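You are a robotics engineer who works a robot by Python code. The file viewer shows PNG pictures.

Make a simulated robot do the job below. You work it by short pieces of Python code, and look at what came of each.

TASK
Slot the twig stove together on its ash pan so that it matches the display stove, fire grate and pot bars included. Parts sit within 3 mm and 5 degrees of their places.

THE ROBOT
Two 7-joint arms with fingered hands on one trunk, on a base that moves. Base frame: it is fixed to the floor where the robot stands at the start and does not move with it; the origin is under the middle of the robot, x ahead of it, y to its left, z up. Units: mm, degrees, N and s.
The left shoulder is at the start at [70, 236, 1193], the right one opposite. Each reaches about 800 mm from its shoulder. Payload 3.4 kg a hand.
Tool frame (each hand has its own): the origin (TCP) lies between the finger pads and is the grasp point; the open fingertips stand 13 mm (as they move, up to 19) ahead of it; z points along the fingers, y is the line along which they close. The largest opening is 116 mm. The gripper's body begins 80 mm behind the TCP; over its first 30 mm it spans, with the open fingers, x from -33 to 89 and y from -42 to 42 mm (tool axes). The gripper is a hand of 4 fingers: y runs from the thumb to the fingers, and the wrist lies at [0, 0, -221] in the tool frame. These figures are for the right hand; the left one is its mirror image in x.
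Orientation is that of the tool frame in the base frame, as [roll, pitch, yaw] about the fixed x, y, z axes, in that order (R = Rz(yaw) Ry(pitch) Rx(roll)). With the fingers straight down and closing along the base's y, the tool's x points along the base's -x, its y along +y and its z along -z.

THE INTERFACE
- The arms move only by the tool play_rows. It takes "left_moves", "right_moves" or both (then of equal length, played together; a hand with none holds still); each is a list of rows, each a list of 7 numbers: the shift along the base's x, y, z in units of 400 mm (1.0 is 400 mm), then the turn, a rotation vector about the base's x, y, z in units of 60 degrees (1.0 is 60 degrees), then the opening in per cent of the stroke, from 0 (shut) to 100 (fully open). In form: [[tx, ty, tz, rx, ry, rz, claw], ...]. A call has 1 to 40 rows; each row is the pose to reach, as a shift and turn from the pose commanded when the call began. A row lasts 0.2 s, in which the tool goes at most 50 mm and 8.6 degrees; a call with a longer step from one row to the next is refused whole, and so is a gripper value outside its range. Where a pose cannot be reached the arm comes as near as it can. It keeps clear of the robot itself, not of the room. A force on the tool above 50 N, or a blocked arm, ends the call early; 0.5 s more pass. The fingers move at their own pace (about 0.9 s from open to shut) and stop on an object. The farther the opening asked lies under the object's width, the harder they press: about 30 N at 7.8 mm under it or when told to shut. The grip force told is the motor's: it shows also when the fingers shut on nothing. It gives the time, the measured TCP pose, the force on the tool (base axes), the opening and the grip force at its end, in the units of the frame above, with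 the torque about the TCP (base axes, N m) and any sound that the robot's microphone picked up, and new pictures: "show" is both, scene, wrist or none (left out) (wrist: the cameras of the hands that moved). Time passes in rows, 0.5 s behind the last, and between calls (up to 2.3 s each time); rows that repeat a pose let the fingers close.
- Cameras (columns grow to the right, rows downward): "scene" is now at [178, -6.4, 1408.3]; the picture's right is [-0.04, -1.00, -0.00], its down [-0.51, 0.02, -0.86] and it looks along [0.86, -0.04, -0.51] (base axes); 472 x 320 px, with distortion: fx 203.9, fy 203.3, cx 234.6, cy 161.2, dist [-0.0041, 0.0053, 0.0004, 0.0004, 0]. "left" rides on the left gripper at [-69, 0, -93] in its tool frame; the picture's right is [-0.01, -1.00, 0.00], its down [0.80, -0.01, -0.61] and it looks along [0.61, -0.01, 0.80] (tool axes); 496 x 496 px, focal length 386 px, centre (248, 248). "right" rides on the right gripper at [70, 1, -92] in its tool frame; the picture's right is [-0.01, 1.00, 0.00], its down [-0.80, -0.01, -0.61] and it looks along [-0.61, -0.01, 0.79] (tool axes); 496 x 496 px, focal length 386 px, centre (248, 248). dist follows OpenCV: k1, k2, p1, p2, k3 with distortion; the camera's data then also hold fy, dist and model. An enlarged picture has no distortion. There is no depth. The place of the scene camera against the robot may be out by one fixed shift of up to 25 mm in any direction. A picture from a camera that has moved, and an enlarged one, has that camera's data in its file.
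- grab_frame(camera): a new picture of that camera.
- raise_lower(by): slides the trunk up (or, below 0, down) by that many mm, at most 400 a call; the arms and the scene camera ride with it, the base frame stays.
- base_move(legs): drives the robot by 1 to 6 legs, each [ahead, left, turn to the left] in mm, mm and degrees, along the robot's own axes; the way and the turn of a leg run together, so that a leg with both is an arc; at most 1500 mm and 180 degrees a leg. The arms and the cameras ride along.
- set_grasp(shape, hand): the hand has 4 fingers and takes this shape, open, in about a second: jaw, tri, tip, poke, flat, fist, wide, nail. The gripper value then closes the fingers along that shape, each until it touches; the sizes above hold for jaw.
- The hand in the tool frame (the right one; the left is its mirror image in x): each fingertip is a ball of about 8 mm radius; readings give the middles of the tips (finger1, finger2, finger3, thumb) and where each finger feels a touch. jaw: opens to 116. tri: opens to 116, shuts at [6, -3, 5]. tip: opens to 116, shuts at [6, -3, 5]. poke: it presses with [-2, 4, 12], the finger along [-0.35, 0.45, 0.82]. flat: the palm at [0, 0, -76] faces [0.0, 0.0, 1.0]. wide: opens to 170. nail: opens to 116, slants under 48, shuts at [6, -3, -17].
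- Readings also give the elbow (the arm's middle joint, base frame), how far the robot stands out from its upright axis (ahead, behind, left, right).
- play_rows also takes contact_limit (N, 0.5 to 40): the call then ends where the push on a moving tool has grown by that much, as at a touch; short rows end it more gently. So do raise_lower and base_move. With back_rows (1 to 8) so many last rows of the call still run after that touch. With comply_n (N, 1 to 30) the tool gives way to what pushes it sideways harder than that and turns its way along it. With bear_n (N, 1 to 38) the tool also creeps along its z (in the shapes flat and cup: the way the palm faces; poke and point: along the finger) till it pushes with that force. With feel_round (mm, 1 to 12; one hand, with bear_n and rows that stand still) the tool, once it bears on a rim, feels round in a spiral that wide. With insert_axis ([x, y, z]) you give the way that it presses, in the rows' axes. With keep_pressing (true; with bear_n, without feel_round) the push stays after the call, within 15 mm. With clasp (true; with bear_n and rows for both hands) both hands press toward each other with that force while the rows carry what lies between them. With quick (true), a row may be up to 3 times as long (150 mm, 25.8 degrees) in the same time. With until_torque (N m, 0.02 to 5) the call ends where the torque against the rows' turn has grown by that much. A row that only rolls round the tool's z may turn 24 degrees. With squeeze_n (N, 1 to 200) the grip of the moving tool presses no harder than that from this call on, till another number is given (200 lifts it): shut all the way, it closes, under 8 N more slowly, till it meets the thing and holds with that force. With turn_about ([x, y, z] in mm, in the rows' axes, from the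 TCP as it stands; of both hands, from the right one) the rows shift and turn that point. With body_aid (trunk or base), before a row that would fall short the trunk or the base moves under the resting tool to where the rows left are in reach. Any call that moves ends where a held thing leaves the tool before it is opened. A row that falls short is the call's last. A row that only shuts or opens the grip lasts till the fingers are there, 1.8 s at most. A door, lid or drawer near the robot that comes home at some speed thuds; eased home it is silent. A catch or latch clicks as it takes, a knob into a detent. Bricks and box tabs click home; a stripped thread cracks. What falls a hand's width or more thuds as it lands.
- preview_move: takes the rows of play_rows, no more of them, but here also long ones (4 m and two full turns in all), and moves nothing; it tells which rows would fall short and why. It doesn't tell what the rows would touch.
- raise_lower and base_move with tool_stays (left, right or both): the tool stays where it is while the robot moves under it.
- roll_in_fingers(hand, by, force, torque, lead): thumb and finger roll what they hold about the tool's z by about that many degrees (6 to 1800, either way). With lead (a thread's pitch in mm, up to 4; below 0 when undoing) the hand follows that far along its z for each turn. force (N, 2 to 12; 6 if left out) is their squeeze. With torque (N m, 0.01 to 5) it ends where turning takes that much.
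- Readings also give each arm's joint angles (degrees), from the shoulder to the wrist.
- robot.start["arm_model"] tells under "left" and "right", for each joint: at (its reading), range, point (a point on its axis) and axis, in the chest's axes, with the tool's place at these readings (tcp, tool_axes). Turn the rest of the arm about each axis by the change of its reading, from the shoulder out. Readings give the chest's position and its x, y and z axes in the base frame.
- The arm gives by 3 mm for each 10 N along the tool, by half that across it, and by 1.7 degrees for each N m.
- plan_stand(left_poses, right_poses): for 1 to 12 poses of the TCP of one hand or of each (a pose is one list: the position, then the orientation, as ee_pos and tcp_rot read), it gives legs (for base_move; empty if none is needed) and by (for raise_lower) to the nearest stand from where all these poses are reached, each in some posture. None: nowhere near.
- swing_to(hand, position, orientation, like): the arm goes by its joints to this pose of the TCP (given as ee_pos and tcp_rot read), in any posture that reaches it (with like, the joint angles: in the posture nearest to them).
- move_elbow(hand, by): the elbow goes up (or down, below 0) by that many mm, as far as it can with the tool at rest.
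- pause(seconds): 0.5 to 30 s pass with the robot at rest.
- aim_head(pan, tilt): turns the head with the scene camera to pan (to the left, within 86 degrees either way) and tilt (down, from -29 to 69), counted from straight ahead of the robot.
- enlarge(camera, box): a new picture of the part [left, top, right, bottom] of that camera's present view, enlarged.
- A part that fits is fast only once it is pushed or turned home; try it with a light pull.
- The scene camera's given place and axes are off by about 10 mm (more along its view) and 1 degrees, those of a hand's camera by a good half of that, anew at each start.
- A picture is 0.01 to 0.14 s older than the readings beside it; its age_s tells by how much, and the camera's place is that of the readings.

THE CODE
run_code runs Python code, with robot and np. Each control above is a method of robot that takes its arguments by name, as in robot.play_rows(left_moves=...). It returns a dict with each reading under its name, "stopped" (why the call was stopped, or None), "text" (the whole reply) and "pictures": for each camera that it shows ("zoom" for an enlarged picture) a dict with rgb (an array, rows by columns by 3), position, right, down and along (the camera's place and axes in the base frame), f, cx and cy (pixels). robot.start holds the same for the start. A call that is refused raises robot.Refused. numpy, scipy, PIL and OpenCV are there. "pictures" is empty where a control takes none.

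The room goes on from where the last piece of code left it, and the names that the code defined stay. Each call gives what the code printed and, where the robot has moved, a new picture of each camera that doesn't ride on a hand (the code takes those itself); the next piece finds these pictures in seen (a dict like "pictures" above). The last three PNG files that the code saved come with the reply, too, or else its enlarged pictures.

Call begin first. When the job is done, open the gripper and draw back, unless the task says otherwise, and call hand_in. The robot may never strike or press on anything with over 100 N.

Request:
begin()

```text
The code runs in /workdir/runs/start0.
clock: 0.0
left_ee_pos: [491.1, 77.5, 1145.8]
left_tcp_rot: [-180.0, -0.1, 180.0]
left_wrist_force: [0.1, -0.1, 0.3]
left_torque: [0.01, 0.0, 0.0]
left_opening: 115.9
left_grip_force: 0.2
left_shape: jaw
left_fingertips: [[-18.7, 65.9, 4.2], [18.3, 66.5, 5.0], [19.6, -66.0, 4.9], [-19.2, -66.0, 4.2]]
left_joint angles: [105.9, 22.6, -80.3, 79.8, -77.8, 107.8, -29.6]
left_elbow: [319.7, 317.1, 1268.9]
right_ee_pos: [381.1, -284.3, 1183.3]
right_tcp_rot: [179.9, 0.0, 179.8]
right_wrist_force: [-0.5, -0.6, 0.3]
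right_torque: [0.02, 0.03, -0.03]
right_opening: 116.2
right_grip_force: 0.1
right_shape: jaw
right_fingertips: [[17.9, 66.4, 4.7], [-19.0, 65.9, 5.9], [-18.8, -66.2, 5.1], [19.3, -66.0, 4.7]]
right_joint angles: [-3.7, 134.2, 24.6, 110.4, -42.7, 88.8, 121.6]
right_elbow: [109.2, -424.4, 1389.3]
trunk travel left (down, up): [-700.0, 240.0]
robot x, y, heading: [-2.2, -2.8, 0.1]
stands out: [587.0, 263.0, 383.0, 502.0]
chest position: [3.1, -1.2, 1193.7]
chest axes: [[1.0, 0.0, -0.0025], [0.0, 1.0, 0.0007], [0.0025, -0.0007, 1.0]]
head pan, tilt: [-2.5, 30.8]
at 0 s; pictures: scene
```

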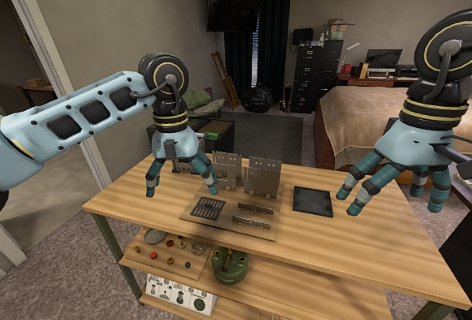

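```python
from PIL import Image
import json
print({k:v for k,v in robot.start.items() if k not in ('pictures','text')})
def save(p,name,scale=1):
    im=Image.fromarray(np.asarray(p['rgb']).astype(np.uint8))
    if scale!=1: im=im.resize((int(im.width*scale),int(im.height*scale)),Image.LANCZOS)
    im.save(name)
r=robot.enlarge(camera='scene',box=[150,120,350,255])
print(r['text'])
print({k:v for k,v in r['pictures']['zoom'].items() if k!='rgb'}, r['pictures']['zoom']['rgb'].shape)
save(r['pictures']['zoom'],'a.png')
r=robot.grab_frame(camera='left');print(r['text']);save(r['pictures']['left'],'b.png')
r=robot.grab_frame(camera='right');save(r['pictures']['right'],'c.png')
```

```text
{'stopped': None, 'clock': 0.0, 'left_ee_pos': [491.1, 77.5, 1145.8], 'left_tcp_rot': [-180.0, -0.1, 180.0], 'left_wrist_force': [0.1, -0.1, 0.3], 'left_torque': [0.01, 0.0, 0.0], 'left_opening': 115.9, 'left_grip_force': 0.2, 'left_shape': 'jaw', 'left_fingertips': [[-18.7, 65.9, 4.2], [18.3, 66.5, 5.0], [19.6, -66.0, 4.9], [-19.2, -66.0, 4.2]], 'left_joint angles': [105.9, 22.6, -80.3, 79.8, -77.8, 107.8, -29.6], 'left_elbow': [319.7, 317.1, 1268.9], 'right_ee_pos': [381.1, -284.3, 1183.3], 'right_tcp_rot': [179.9, 0.0, 179.8], 'right_wrist_force': [-0.5, -0.6, 0.3], 'right_torque': [0.02, 0.03, -0.03], 'right_opening': 116.2, 'right_grip_force': 0.1, 'right_shape': 'jaw', 'right_fingertips': [[17.9, 66.4, 4.7], [-19.0, 65.9, 5.9], [-18.8, -66.2, 5.1], [19.3, -66.0, 4.7]], 'right_joint angles': [-3.7, 134.2, 24.6, 110.4, -42.7, 88.8, 121.6], 'right_elbow': [109.2, -424.4, 1389.3], 'trunk travel left (down, up)': [-700.0, 240.0], 'robot x, y, heading': [-2.2, -2.8, 0.1], 'stands out': [587.0, 263.0, 383.0, 502.0], 'chest position': [3.1, -1.2, 1193.7], 'chest axes': [[1.0, 0.0, -0.0025],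 [0.0, 1.0, 0.0007], [0.0025, -0.0007, 1.0]], 'head pan, tilt': [-2.5, 30.8], 'arm_model': {'left': {'at': [105.9, 22.56, -80.29, 79.83, -77.82, 107.79, -29.56], 'range': [[-66.0, 170.0], [-23.0, 147.0], [-147.0, 147.0], [2.0, 144.0], [-164.0, 164.0], [-115.0, 115.0], [-172.0, 172.0]], 'point': [[67.0, 170.0, 0.1], [67.0, 236.9, 0.1], [139.8, 268.4, 21.0], [318.8, 315.8, 77.5], [387.8, 250.8, 113.2], [484.5, 80.0, 176.8], [484.7, 79.9, 121.8]], 'axis': [[0.0, -1.0, 0.0007], [-0.2764, 0.0007, 0.961], [-0.8875, -0.3838, -0.255], [0.3346, -0.1563, -0.9293], [-0.4686, 0.828, -0.308], [0.8698, 0.4934, 0.003], [-0.0039, 0.0007, 1.0]], 'slides': [False, False, False, False, False, False, False], 'tcp': [485.3, 79.8, -44.6], 'tool_axes': [[-1.0, -0.0001, -0.0039], [-0.0001, 1.0, -0.0007], [0.0039, -0.0007, -1.0]]}, 'right': {'at': [-3.74, 134.19, 24.63, 110.4, -42.71, 88.81, 121.57], 'range': [[-66.0, 170.0], [-23.0, 147.0], [-147.0, 147.0], [2.0, 144.0], [-164.0, 164.0], [-115.0, 115.0], [-172.0, 172.0]], 'point': [[67.0, -168.3, 0.4], [67.0, -235.2, 0.4], [70.6, -294.0, 57.5], [105.5, -422.9, 197.7], [198.7, -388.5, 217.2], [374.7, -280.8, 213.8], [375.0, -280.8, 158.8]], 'axis': [[0.0, -1.0, 0.0007], [-0.998, 0.0, 0.0626], [0.0437, -0.7166, 0.6961], [-0.3751, 0.6341, 0.6762], [0.8527, 0.5222, -0.0167], [-0.5223, 0.8528, -0.0027], [0.0048, -0.0002, -1.0]], 'slides': [False, False, False, False, False, False, False], 'tcp': [375.8, -280.8, -7.6], 'tool_axes': [[-1.0, 0.0015, -0.0048], [0.0015, 1.0, -0.0002], [0.0048, -0.0002, -1.0]]}}}
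2.35 times; it has an f, cx and cy of its own
{'position': array([ 178. ,   -6.4, 1408.3]), 'right': array([-4.290e-02, -9.991e-01, -6.000e-04]), 'down': array([-0.5136,  0.0226, -0.8578]), 'along': array([ 0.857 , -0.0365, -0.514 ]), 'f': 480.0, 'cx': 199.8, 'cy': 97.3, 'age_s': 0.118} (319, 472, 3)
taken
at 0 s; pictures: a.png, b.png, c.png
```

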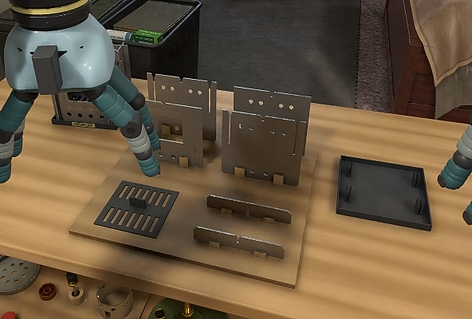

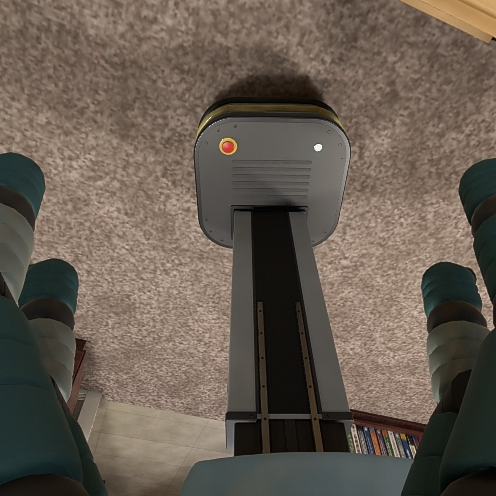

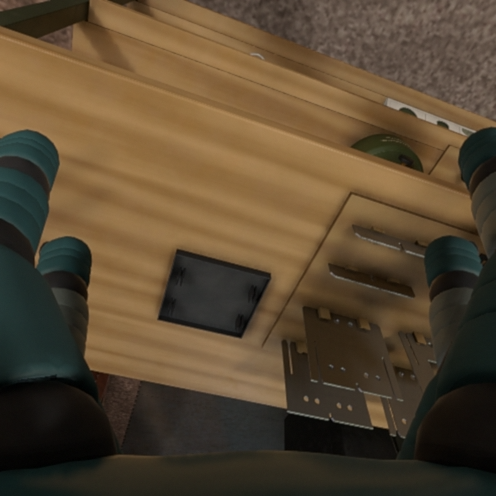

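```python
import pickle
from scipy.spatial.transform import Rotation as Rot
PICS={}
def keep(p,name,scale=1):
    PICS[name]=p; save(p,name+'.png',scale); return p
def zoom(cam,box,name,scale=2):
    r=robot.enlarge(camera=cam,box=box); return keep(r['pictures']['zoom'],name,scale)
def grab(cam,name,scale=2):
    r=robot.grab_frame(camera=cam); return keep(r['pictures'][cam],name,scale)
def ray(p,u,v):
    d=np.array(p['along'])+(u-p['cx'])/p['f']*np.array(p['right'])+(v-p['cy'])/p.get('fy',p['f'])*np.array(p['down'])
    return np.array(p['position'],float),d/np.linalg.norm(d)
def onz(p,u,v,z):
    o,d=ray(p,u,v); return o+d*(z-o[2])/d[2]
def proj(p,X):
    X=np.asarray(X,float)-p['position']
    a=X@p['along']
    return np.stack([p['cx']+p['f']*(X@p['right'])/a,p['cy']+p.get('fy',p['f'])*(X@p['down'])/a],-1)
def tri(obs):
    A=np.zeros((3,3));b=np.zeros(3);rs=[]
    for p,u,v in obs:
        if isinstance(p,str): p=PICS[p]
        o,d=ray(p,u,v);M=np.eye(3)-np.outer(d,d);A+=M;b+=M@o;rs.append((o,M))
    X=np.linalg.solve(A,b)
    return X,[round(float(np.linalg.norm(M@(X-o))),1) for o,M in rs]
np.set_printoptions(precision=1,suppress=True)
zoom('scene',[200,145,290,206],'s1')
zoom('scene',[180,185,290,255],'s2')
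zoom('right',[260,280,440,460],'r1')
```

```text
at 0 s; pictures: s1.png, s2.png, r1.png
```

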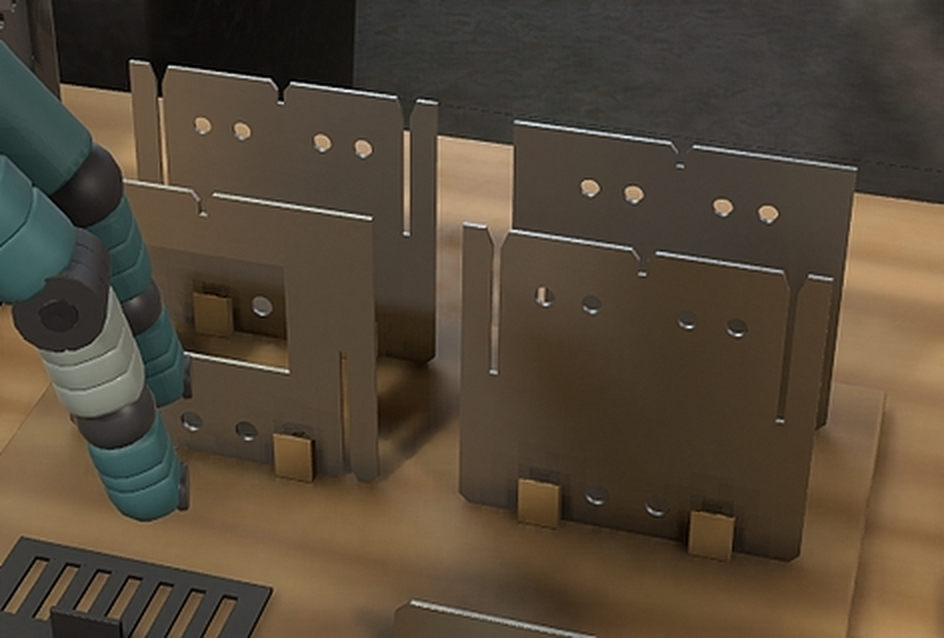

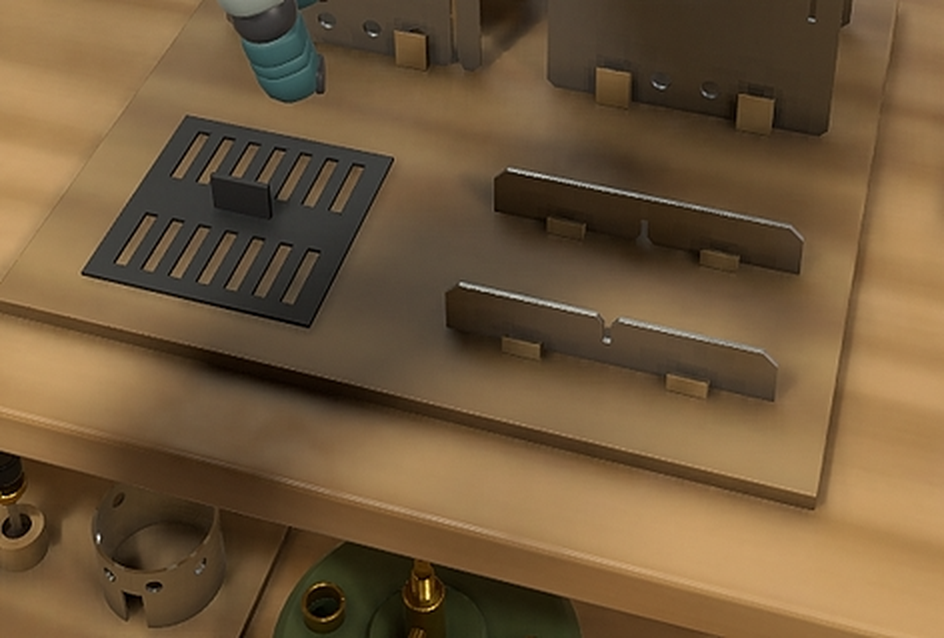

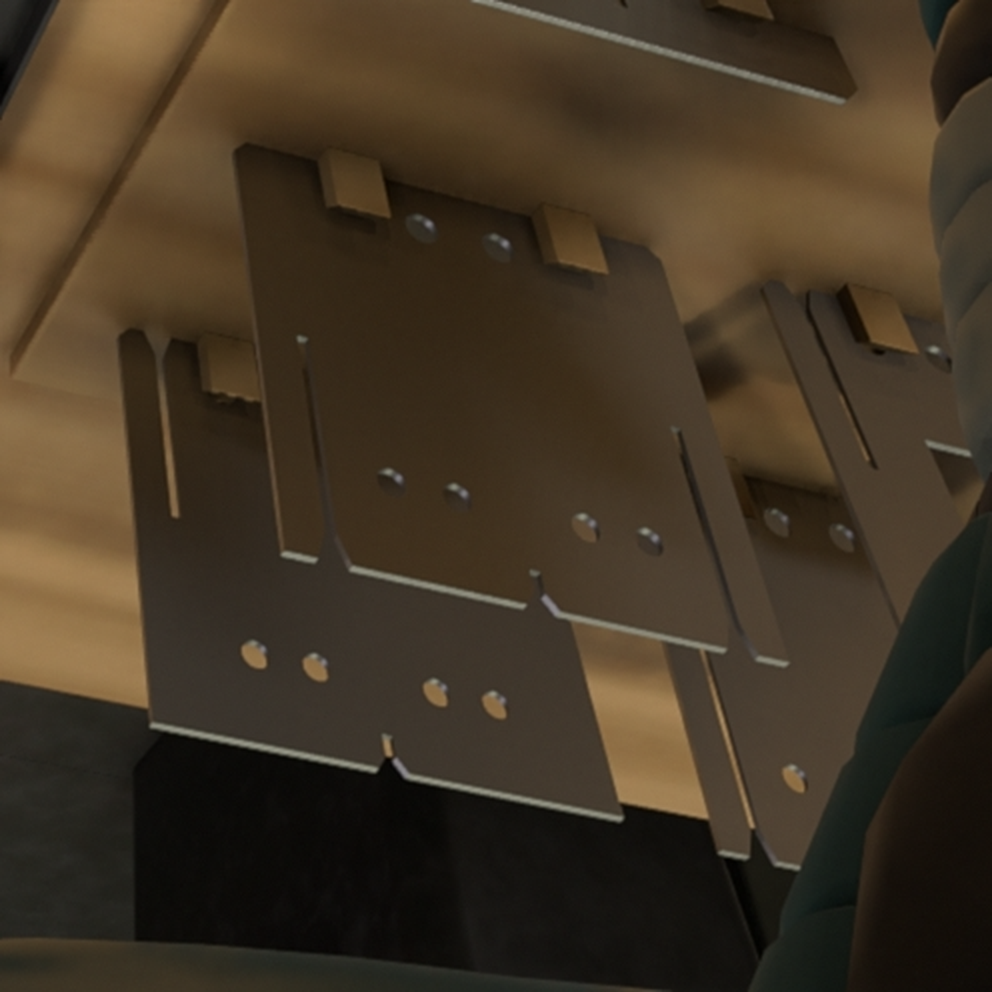

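```python
def T(*obs):
    # pixel coords in the 2x saved pictures
    return tri([(n,(u+.5)/2-.5,(v+.5)/2-.5) for n,u,v in obs])
print(T(('s1',464,225),('r1',786,663)))
print(T(('s1',832,278),('r1',283,555)))
print(T(('s1',514,122),('r1',622,819)))
print(T(('s1',856,168),('r1',151,725)))
print(T(('s1',799,560),('r1',240,146)))
print(T(('s1',596,495),('r1',497,246)))
rows=[[0,i*45/400,i*5/400,0,0,0,100] for i in range(1,8)]
print(robot.preview_move(left_moves=rows)['text'])
r=robot.play_rows(left_moves=rows,show='scene');print(r['text'])
zoom('scene',[150,120,240,181],'s3')
```

```text
(array([821.9, -69.8, 983. ]), [12.7, 12.7])
(array([ 791.5, -199.5,  973.7]), [14.9, 14.9])
(array([903.6, -96.1, 980.1]), [11.8, 11.8])
(array([ 876.7, -228.5,  969. ]), [13.8, 13.8])
(array([ 766.8, -197.2,  860.1]), [17.7, 17.7])
(array([ 794.7, -122.8,  872.2]), [16.6, 16.6])
every row is in reach
left fingertips at the last pose, as now bent (base frame): [[509.0, 460.0, 1177.0], [471.0, 460.0, 1177.0], [471.0, 328.0, 1177.0], [509.0, 328.0, 1177.0]]
clock: 2.8
left_ee_pos: [493.8, 395.0, 1177.9]
left_tcp_rot: [-180.0, -0.1, 180.0]
left_wrist_force: [-0.2, 0.2, 0.7]
left_torque: [0.0, -0.02, 0.02]
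left_opening: 115.9
left_grip_force: 0.0
left_shape: jaw
left_fingertips: [[-18.7, 65.9, 4.2], [18.3, 66.5, 5.0], [19.6, -66.0, 4.9], [-19.2, -66.0, 4.2]]
left_joint angles: [120.7, 57.8, -96.8, 74.4, -79.2, 112.8, -72.3]
left_elbow: [218.5, 449.9, 1278.1]
right_ee_pos: [381.6, -281.7, 1183.4]
right_tcp_rot: [179.9, -0.1, 179.8]
right_wrist_force: [-0.3, 0.3, 0.1]
right_torque: [-0.02, 0.02, -0.01]
right_opening: 116.2
right_grip_force: 0.0
right_shape: jaw
right_fingertips: [[17.9, 66.4, 4.7], [-19.0, 65.9, 5.9], [-18.8, -66.2, 5.1], [19.3, -66.0, 4.7]]
right_joint angles: [-3.9, 134.2, 24.6, 110.4, -42.7, 88.7, 121.5]
right_elbow: [109.2, -422.1, 1391.1]
left joints allow a turn about the tool's z of: [100.0, -240.0]
trunk travel left (down, up): [-700.0, 240.0]
robot x, y, heading: [-2.2, -2.8, 0.1]
stands out: [589.0, 263.0, 516.0, 501.0]
chest position: [2.8, 1.1, 1194.5]
chest axes: [[1.0, 0.0, -0.0022], [0.0, 1.0, -0.0003], [0.0022, 0.0003, 1.0]]
head pan, tilt: [-2.5, 30.8]
at 3 s; pictures: scene, s3.png
```

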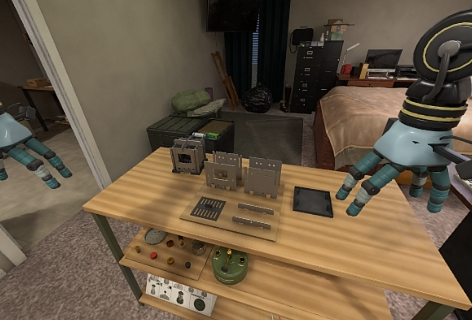

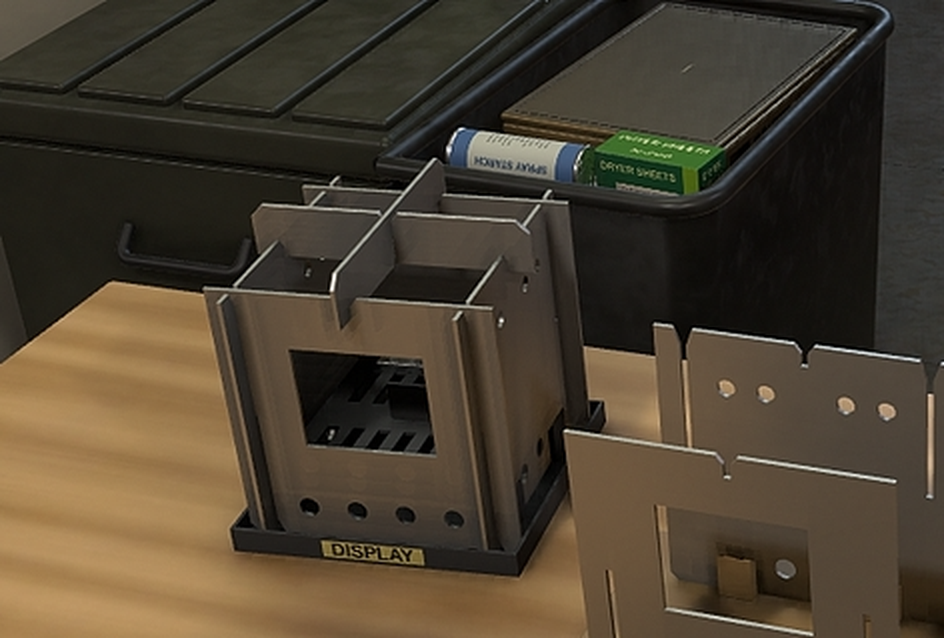

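```python
p=grab('scene','sc0',2)
for nm,(u,v) in dict(fl=(83,207),bl=(160,147),fr=(471,309),rack_fl=(180,218),rack_fr=(276,241),pan=(313,202),disp=(187,172),grate=(208,208)).items():
    print(nm,onz(p,u,v,850))
zoom('scene',[280,178,345,222],'s4')
zoom('right',[150,235,280,350],'r2')
```

```text
fl [788.9 556.8 850. ]
bl [1296.6  397.7  850. ]
fr [ 391.1 -585.   850. ]
rack_fl [715.6 170.5 850. ]
rack_fr [ 602.9 -157.1  850. ]
pan [ 778.9 -344.8  850. ]
disp [1016.9  192.3  850. ]
grate [762.8  72.3 850. ]
at 3 s; pictures: sc0.png, s4.png, r2.png
```

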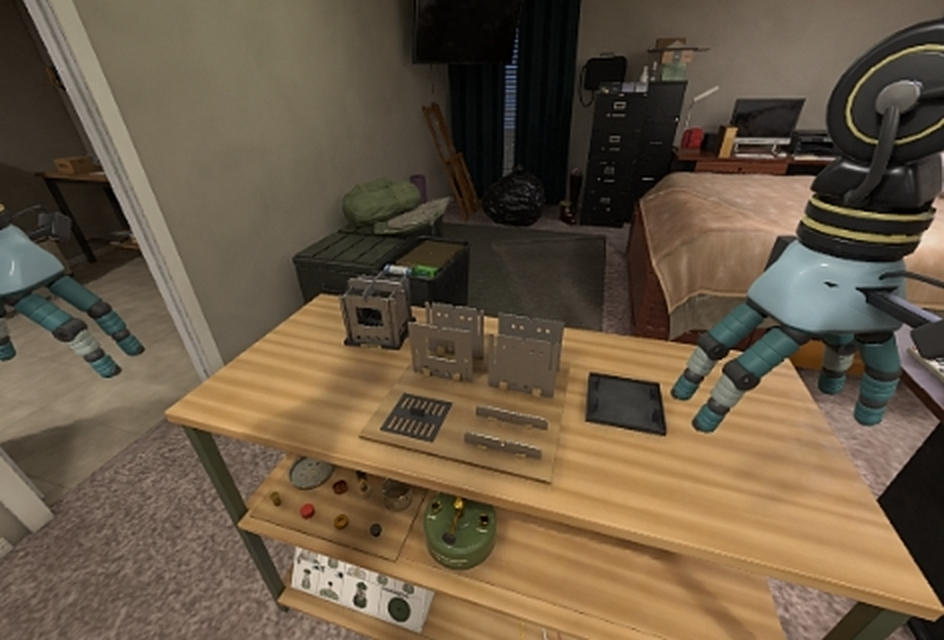

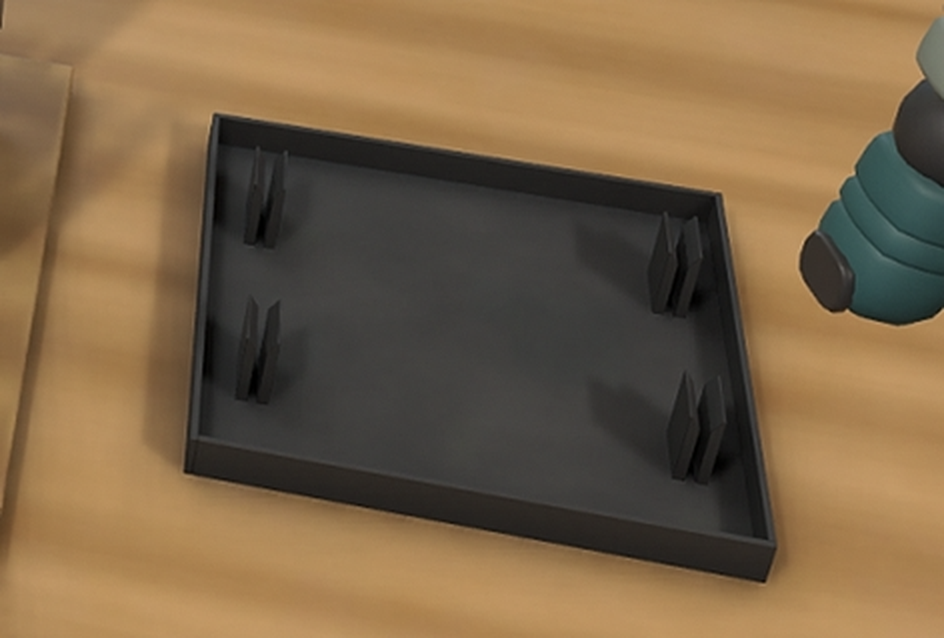

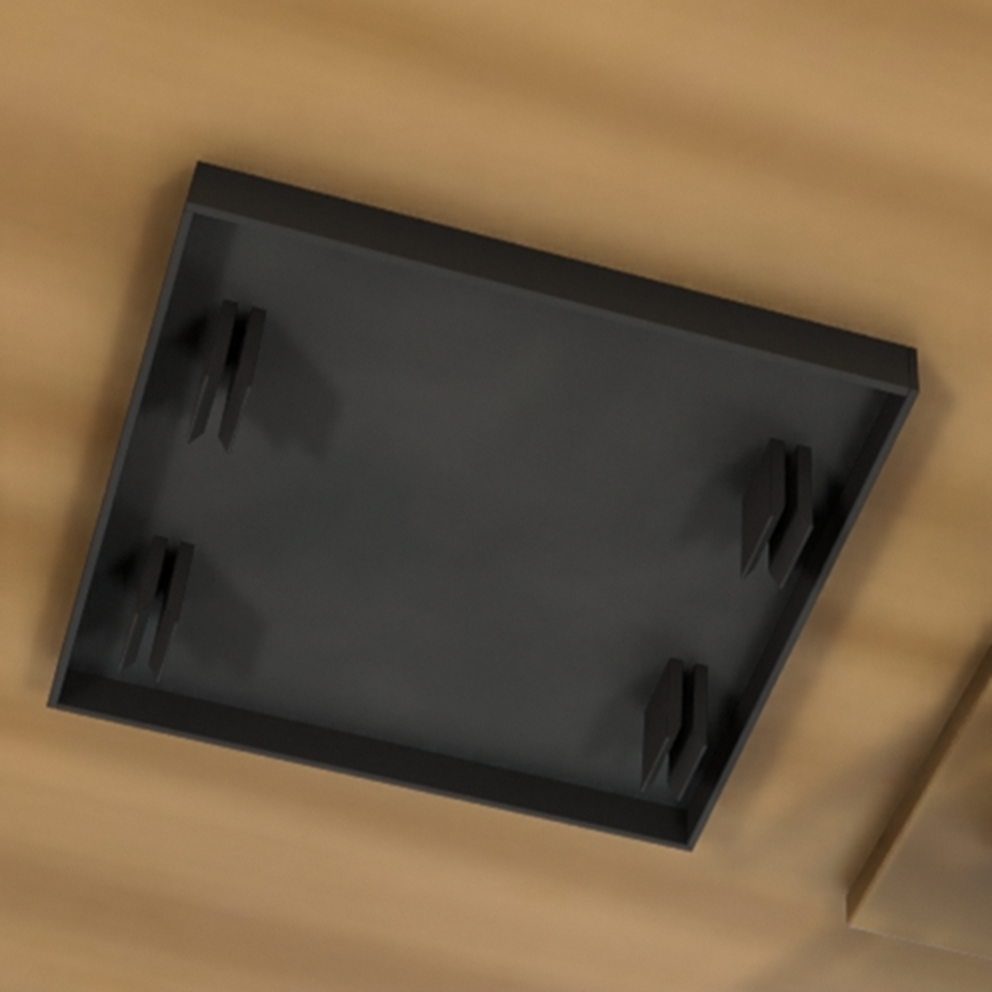

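```python
p=grab('left','l0',2)
print({k:v for k,v in p.items() if k!='rgb'})
def Rtool(yaw,tilt=0):
    return Rot.from_euler('z',yaw,degrees=True)*Rot.from_euler('xyz',[180,0,180],degrees=True)
def eul(R): return R.as_euler('xyz',degrees=True).tolist()
ps=[[779,-345,980]+eul(Rtool(-19)),[779,-345,980]+eul(Rtool(71)),[779,-345,1120]+eul(Rtool(-19)),[779,-345,1120]+eul(Rtool(71))]
print(robot.plan_stand(right_poses=ps))
ps2=[[890,-160,980]+eul(Rtool(71)),[890,-160,1050]+eul(Rtool(71))]
print(robot.plan_stand(right_poses=ps+ps2))
```

```text
{'position': array([ 561.4,  395.1, 1269.4]), 'right': array([ 0., -1., -0.]), 'down': array([-0.8, -0. ,  0.6]), 'along': array([-0.6, -0. , -0.8]), 'f': 385.9, 'cx': 248.0, 'cy': 248.0, 'age_s': 0.104}
{'stopped': None, 'text': 'legs: [[225.0, -75.0, 0.0], [0.0, 0.0, 15.0]]\nby: 0.0', 'legs': [[225.0, -75.0, 0.0], [0.0, 0.0, 15.0]], 'by': 0.0, 'pictures': {}}
{'stopped': None, 'text': 'legs: [[300.0, 150.0, 0.0], [0.0, 0.0, 30.0]]\nby: 0.0', 'legs': [[300.0, 150.0, 0.0], [0.0, 0.0, 30.0]], 'by': 0.0, 'pictures': {}}
at 3 s; pictures: scene, l0.png
```

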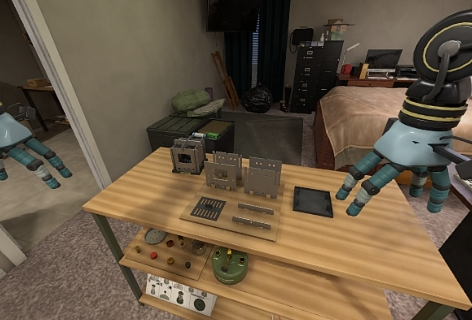

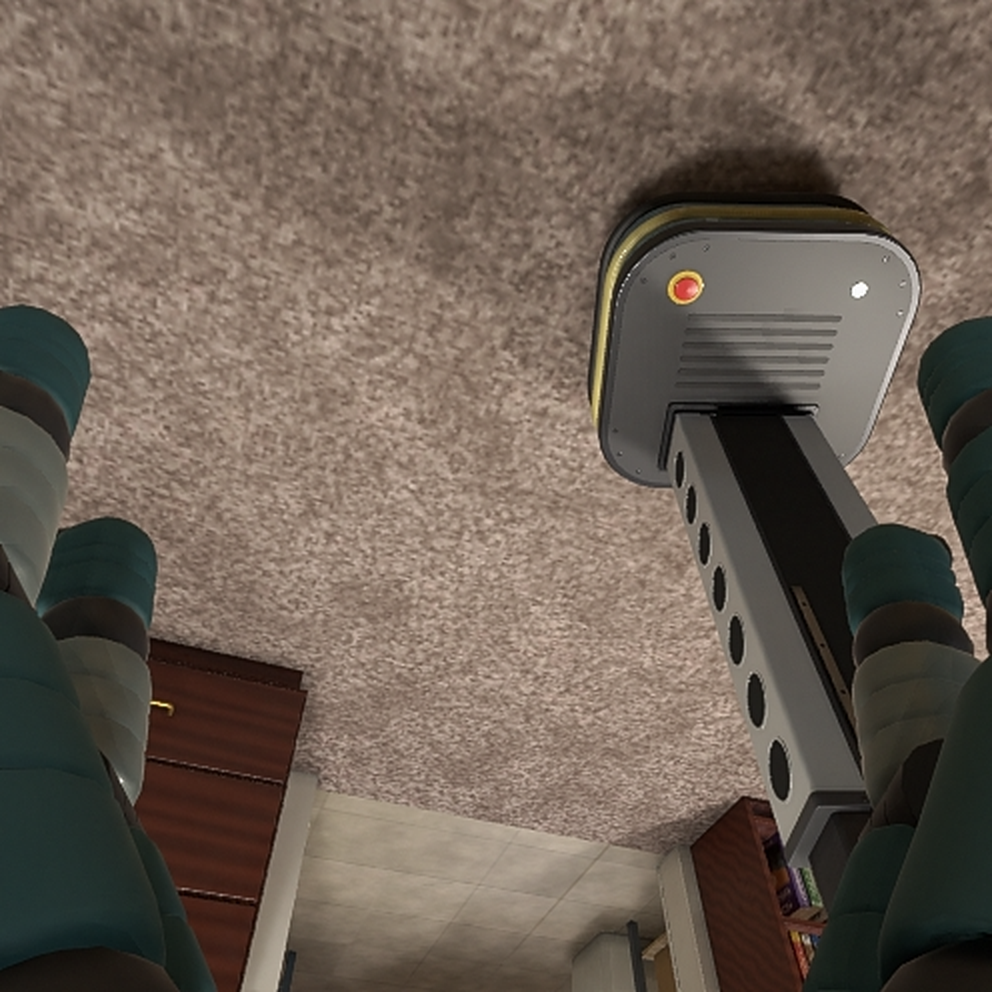

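```python
r=robot.aim_head(pan=-50,tilt=45);keep(r['pictures']['scene'],'h1',2)
r=robot.aim_head(pan=-19,tilt=60);keep(r['pictures']['scene'],'h2',2)
print(r['text'])
```

```text
clock: 5.7
left_ee_pos: [493.7, 395.0, 1178.3]
left_tcp_rot: [-180.0, -0.1, 180.0]
left_wrist_force: [-0.5, -0.2, -0.2]
left_torque: [-0.02, -0.01, 0.01]
left_opening: 115.9
left_grip_force: 0.1
left_shape: jaw
left_fingertips: [[-18.7, 65.9, 4.2], [18.3, 66.5, 5.0], [19.6, -66.0, 4.9], [-19.2, -66.0, 4.2]]
left_joint angles: [120.7, 57.8, -96.8, 74.3, -79.2, 112.9, -72.3]
left_elbow: [218.5, 449.9, 1278.1]
right_ee_pos: [381.6, -281.6, 1183.4]
right_tcp_rot: [179.9, -0.1, 179.8]
right_wrist_force: [-0.1, -0.4, 0.0]
right_torque: [0.01, 0.03, 0.0]
right_opening: 116.2
right_grip_force: 0.0
right_shape: jaw
right_fingertips: [[17.9, 66.4, 4.7], [-19.0, 65.9, 5.9], [-18.8, -66.2, 5.1], [19.3, -66.0, 4.7]]
right_joint angles: [-3.9, 134.2, 24.6, 110.4, -42.7, 88.7, 121.5]
right_elbow: [109.2, -422.1, 1391.1]
trunk travel left (down, up): [-700.0, 240.0]
robot x, y, heading: [-2.2, -2.8, 0.1]
stands out: [589.0, 263.0, 516.0, 501.0]
chest position: [2.8, 1.1, 1194.5]
chest axes: [[1.0, 0.0, -0.0022], [0.0, 1.0, -0.0003], [0.0022, 0.0003, 1.0]]
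head pan, tilt: [-19.1, 59.9]
at 6 s; pictures: scene, h1.png, h2.png
```

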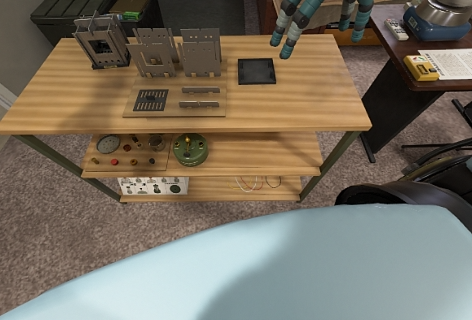

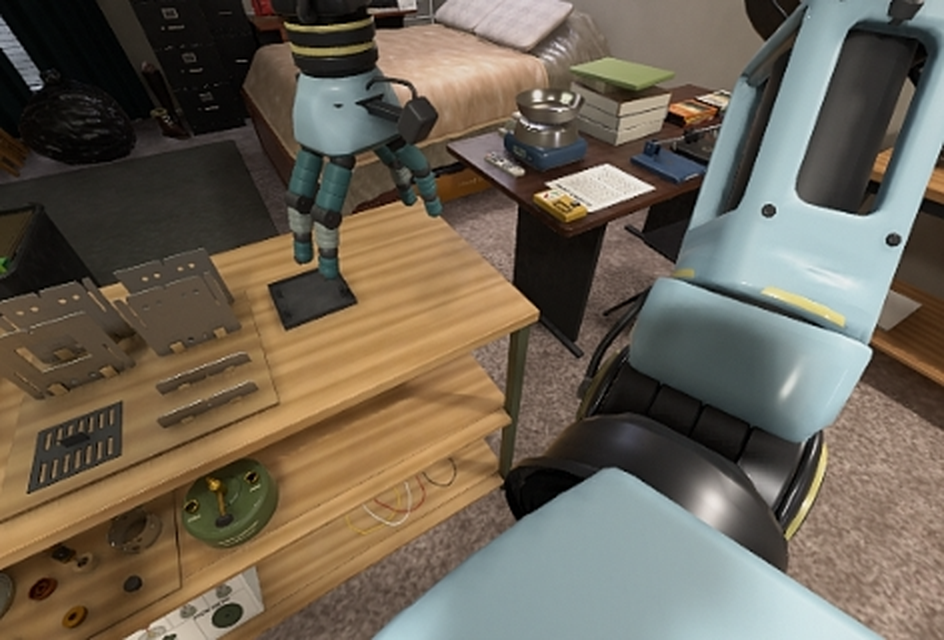

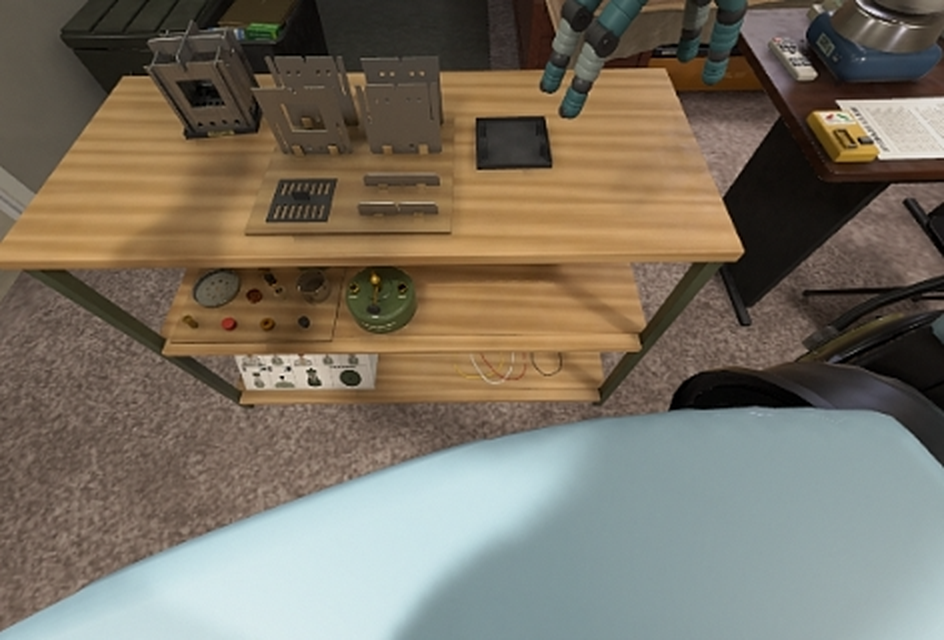

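```python
p=PICS['h2']
n=np.array([np.cos(np.radians(-19)),np.sin(np.radians(-19)),0]);l=np.array([-n[1],n[0],0])
for nm,(u,v,z) in dict(e1=(10,262,850),e2=(742,251,850),leg=(598,404,0),leg2=(245,406,0)).items():
    X=onz(p,u/2,v/2,z);print(nm,X,X@n,X@l)
r=robot.base_move(legs=[[0,0,-19],[200,200,0]]);print(r['text'])
r=robot.aim_head(pan=0,tilt=48);keep(r['pictures']['scene'],'h3',2)
```

```text
e1 [746.5 517.2 850. ] 537.4300182745885 732.0268017012424
e2 [ 392.1 -576.4  850. ] 558.362609781153 -417.37778785043645
leg [ 420.9 -596.9    0. ] 592.2768649712943 -427.36664947392694
leg2 [810.  549.4   0. ] 586.9876983319892 783.1673816984277
clock: 9.1
left_ee_pos: [850.7, 333.4, 1177.6]
left_tcp_rot: [-180.0, -0.2, 160.6]
left_wrist_force: [0.5, 0.5, 0.1]
left_torque: [0.0, 0.01, -0.01]
left_opening: 115.9
left_grip_force: 0.0
left_shape: jaw
left_fingertips: [[-18.7, 65.9, 4.2], [18.3, 66.5, 5.0], [19.6, -66.0, 4.9], [-19.2, -66.0, 4.2]]
left_joint angles: [120.7, 57.7, -96.8, 74.2, -79.2, 112.9, -72.3]
left_elbow: [609.9, 476.1, 1280.0]
right_ee_pos: [520.5, -266.4, 1182.7]
right_tcp_rot: [-180.0, -0.2, 160.4]
right_wrist_force: [-0.2, 0.3, 0.1]
right_torque: [0.0, 0.0, 0.03]
right_opening: 116.2
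right_grip_force: 0.1
right_shape: jaw
right_fingertips: [[17.9, 66.4, 4.7], [-19.0, 65.9, 5.9], [-18.8, -66.2, 5.1], [19.3, -66.0, 4.7]]
right_joint angles: [-4.0, 134.3, 24.7, 110.3, -42.7, 88.7, 121.5]
right_elbow: [214.6, -310.4, 1386.6]
trunk travel left (down, up): [-701.0, 239.0]
robot x, y, heading: [246.7, 124.6, -19.5]
stands out: [590.0, 263.0, 517.0, 500.0]
chest position: [255.8, 124.6, 1193.8]
chest axes: [[0.9428, -0.3334, -0.0033], [0.3334, 0.9428, -0.0009], [0.0034, -0.0002, 1.0]]
head pan, tilt: [-19.1, 59.9]
at 10 s; pictures: scene, h3.png
```

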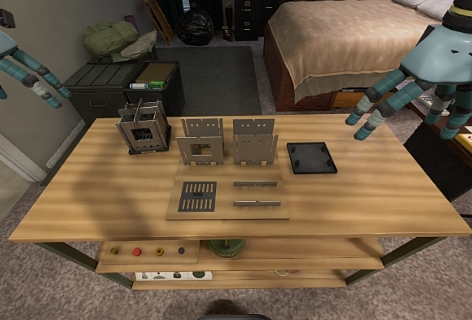

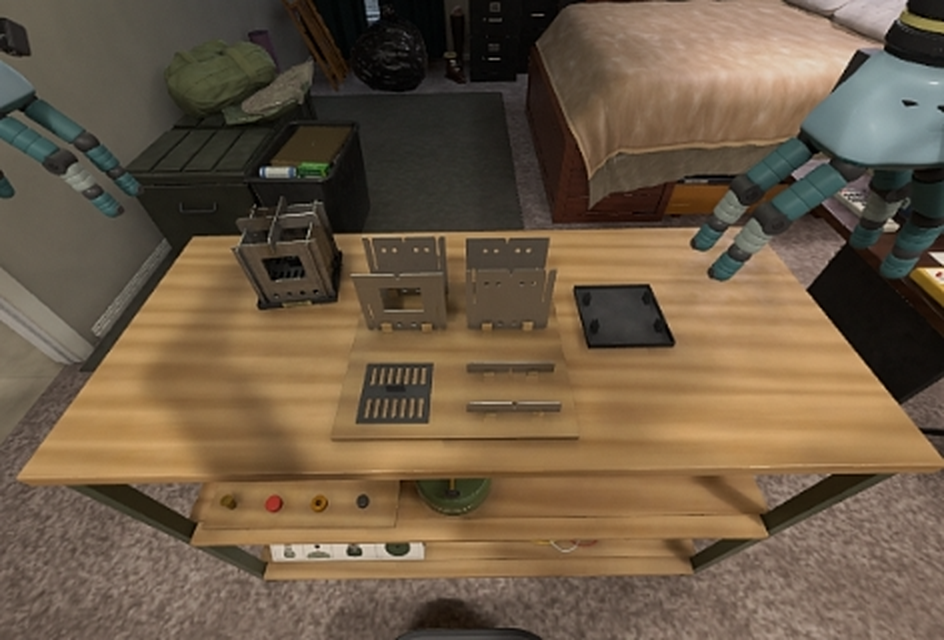

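```python
p=PICS['l0']
for z in (30,100,200,250): print(z,onz(p,370,98,z),onz(p,380,104,z),onz(p,395,116,z))
p=PICS['h3']
for nm,(u,v,z) in dict(e1=(30,472,850),e2=(930,468,850),leg=(692,572,0),leg2=(266,578,0),base=(470,627,200),base2=(470,627,100)).items():
    X=onz(p,u/2,v/2,z);print(nm,X,X@n,X@l)
zoom('scene',[100,95,190,160],'s5')
zoom('scene',[170,112,290,172],'s6')
zoom('scene',[170,170,290,225],'s7')
```

```text
30 [205.8  12.7  30. ] [187.9 -22.4  30. ] [150.8 -78.6  30. ]
100 [225.9  34.3 100. ] [209.    1.2 100. ] [174.  -51.9 100. ]
200 [254.6  65.2 200. ] [239.1  34.9 200. ] [207.1 -13.7 200. ]
250 [268.9  80.6 250. ] [254.2  51.7 250. ] [223.7   5.5 250. ]
e1 [789.5 540.4 850. ] 570.5454353852306 768.0058346351475
e2 [ 402.8 -567.3  850. ] 565.5196272845841 -405.24873607186134
leg [ 422.1 -625.2    0. ] 602.6568831735235 -453.66902106566164
leg2 [821.6 547.7   0. ] 598.5498604526298 785.3773391123727
base [500.   35.7 200. ] 461.1658662328797 196.52224769363738
base2 [508.4  32.5 100. ] 470.0760886284374 196.25590678256313
at 10 s; pictures: s5.png, s6.png, s7.png
```

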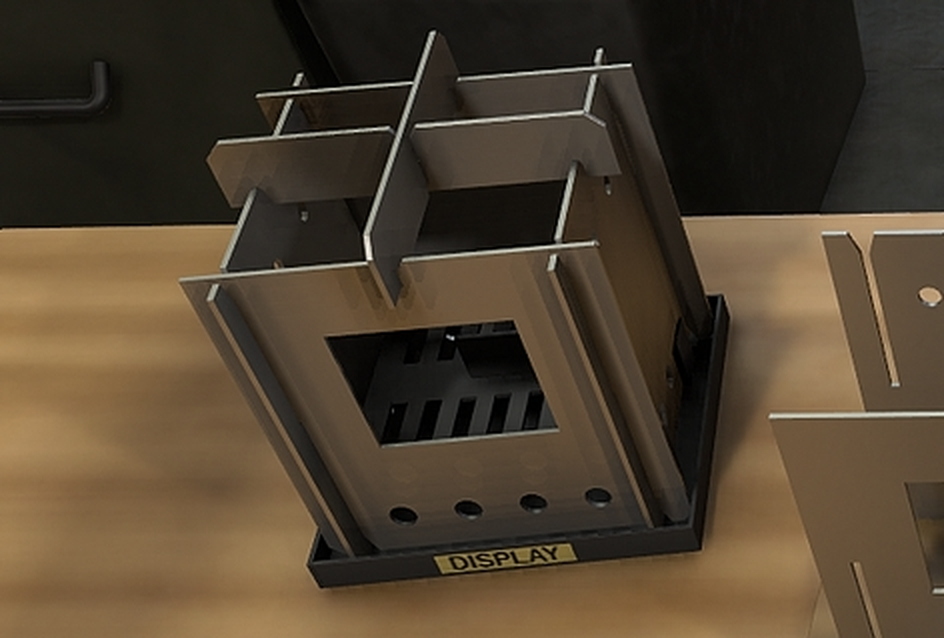

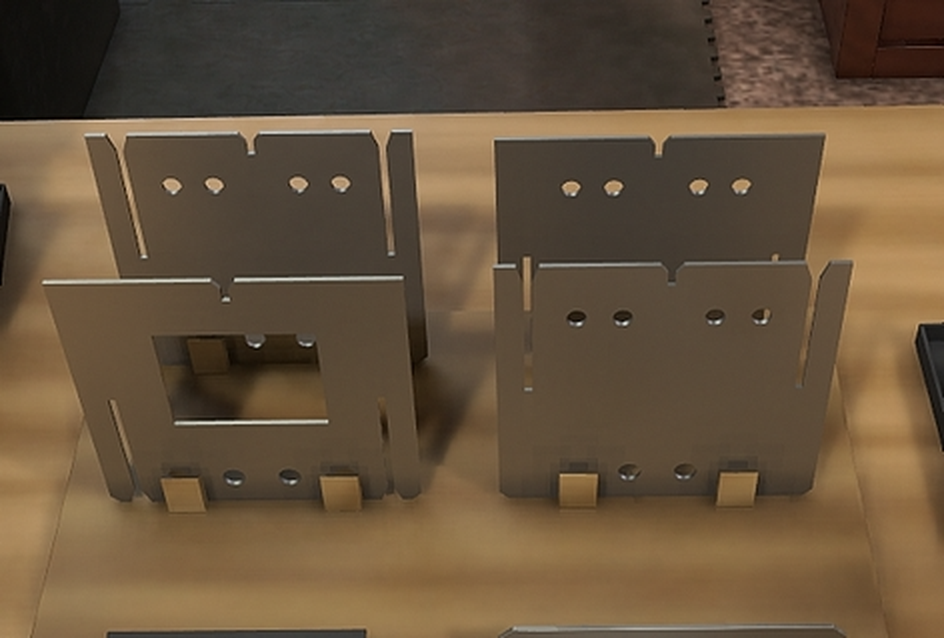

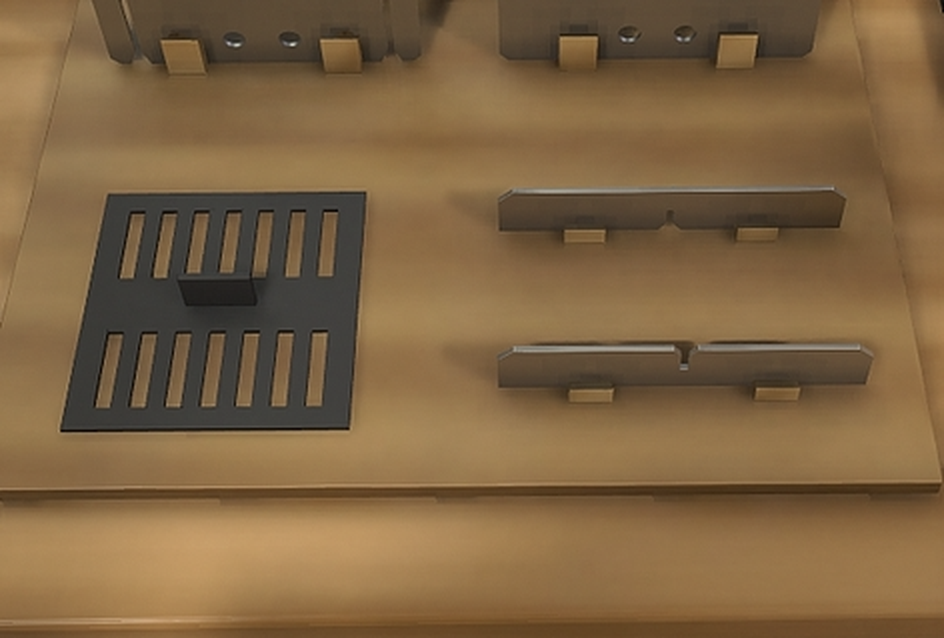

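```python
r=robot.base_move(legs=[[95,0,0]],contact_limit=10);print(r['text'])
LAST=r
AM=robot.start['arm_model']
def fk_chest(hand,q):
    m=AM[hand];R=np.eye(3);t=np.zeros(3);pts=[]
    for i in range(7):
        a=np.array(m['axis'][i]);a=a/np.linalg.norm(a);p=np.array(m['point'][i])
        pts.append(R@p+t)
        Ri=Rot.from_rotvec(a*np.radians(q[i]-m['at'][i])).as_matrix()
        t=R@(p-Ri@p)+t;R=R@Ri
    return R@np.array(m['tcp'])+t,R@np.array(m['tool_axes']).T,pts
def fk(hand,q,st):
    C=np.array(st['chest axes']).T;c=np.array(st['chest position'])
    p,R,pts=fk_chest(hand,q)
    return C@p+c,C@R,[C@x+c for x in pts]
for h in ('left','right'):
    p,R,pts=fk(h,r[h+'_joint angles'],r);print(p,r[h+'_ee_pos'],Rot.from_matrix(R).as_euler('xyz',degrees=True),np.array(pts))
    print(np.linalg.norm(pts[3]-pts[1]),np.linalg.norm(pts[5]-pts[3]))
```

```text
clock: 14.8
left_ee_pos: [918.4, 310.8, 1177.9]
left_tcp_rot: [-180.0, -0.1, 160.6]
left_wrist_force: [0.1, 0.8, 1.0]
left_torque: [0.0, 0.01, -0.02]
left_opening: 115.9
left_grip_force: 0.0
left_shape: jaw
left_fingertips: [[-18.7, 65.9, 4.2], [18.3, 66.5, 5.0], [19.6, -66.0, 4.9], [-19.2, -66.0, 4.2]]
left_joint angles: [120.7, 57.8, -96.8, 74.3, -79.2, 112.9, -72.3]
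left_elbow: [675.9, 456.6, 1277.7]
right_ee_pos: [588.0, -291.4, 1183.0]
right_tcp_rot: [179.9, -0.1, 160.5]
right_wrist_force: [-0.5, 0.7, -0.6]
right_torque: [0.02, 0.02, 0.01]
right_opening: 116.2
right_grip_force: 0.1
right_shape: jaw
right_fingertips: [[17.9, 66.4, 4.7], [-19.0, 65.9, 5.9], [-18.8, -66.2, 5.1], [19.3, -66.0, 4.7]]
right_joint angles: [-3.9, 134.2, 24.6, 110.4, -42.7, 88.7, 121.5]
right_elbow: [285.3, -336.7, 1391.9]
trunk travel left (down, up): [-701.0, 239.0]
robot x, y, heading: [324.1, 99.1, -19.4]
stands out: [589.0, 263.0, 516.0, 501.0]
chest position: [324.3, 101.4, 1194.8]
chest axes: [[0.9433, -0.332, -0.0022], [0.332, 0.9433, -0.0003], [0.0022, -0.0004, 1.0]]
head pan, tilt: [0.0, 47.9]
stops so far: 1
stopped in leg 1: the robot was blocked (the scanner: something stands in the base's way); the commanded pose is now the measured one
[ 915.6  312.8 1179.9] [918.4, 310.8, 1177.9] [-180.    -0.   160.6] [[ 443.9  239.5 1194.7]
 [ 466.1  302.6 1194.7]
 [ 524.6  355.7 1216.9]
 [ 677.3  457.7 1278.3]
 [ 764.1  427.4 1321. ]
 [ 915.7  312.9 1401.3]
 [ 915.7  312.8 1346.3]]
274.9990111907716 304.8307339224958
[ 585.9 -288.2 1185.5] [588.0, -291.4, 1183.0] [180.    0.1 160.6] [[ 331.6  -79.6 1195.1]
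 [ 309.4 -142.7 1195.1]
 [ 293.6 -199.4 1252.2]
 [ 284.4 -332.8 1392.3]
 [ 383.8 -331.3 1411.3]
 [ 585.6 -288.2 1406.9]
 [ 585.7 -288.2 1351.9]]
275.0248169414915 304.83530702772316
at 15 s; pictures: scene
```

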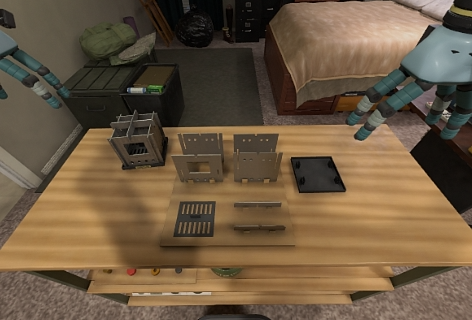

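```python
zoom('scene',[95,100,185,175],'s8')
r=robot.aim_head(pan=55,tilt=40);p=keep(r['pictures']['scene'],'h4',2)
print({k:v for k,v in p.items() if k!='rgb'})
```

```text
{'position': array([ 465. ,  151.5, 1390. ]), 'right': array([ 0.6, -0.8, -0. ]), 'down': array([-0.5, -0.4, -0.8]), 'along': array([ 0.6,  0.4, -0.6]), 'f': 203.9, 'cx': 234.6, 'cy': 161.2, 'fy': 203.3, 'dist': array([-0.,  0.,  0.,  0.,  0.]), 'model': 'radial', 'age_s': 0.1}
at 16 s; pictures: scene, s8.png, h4.png
```

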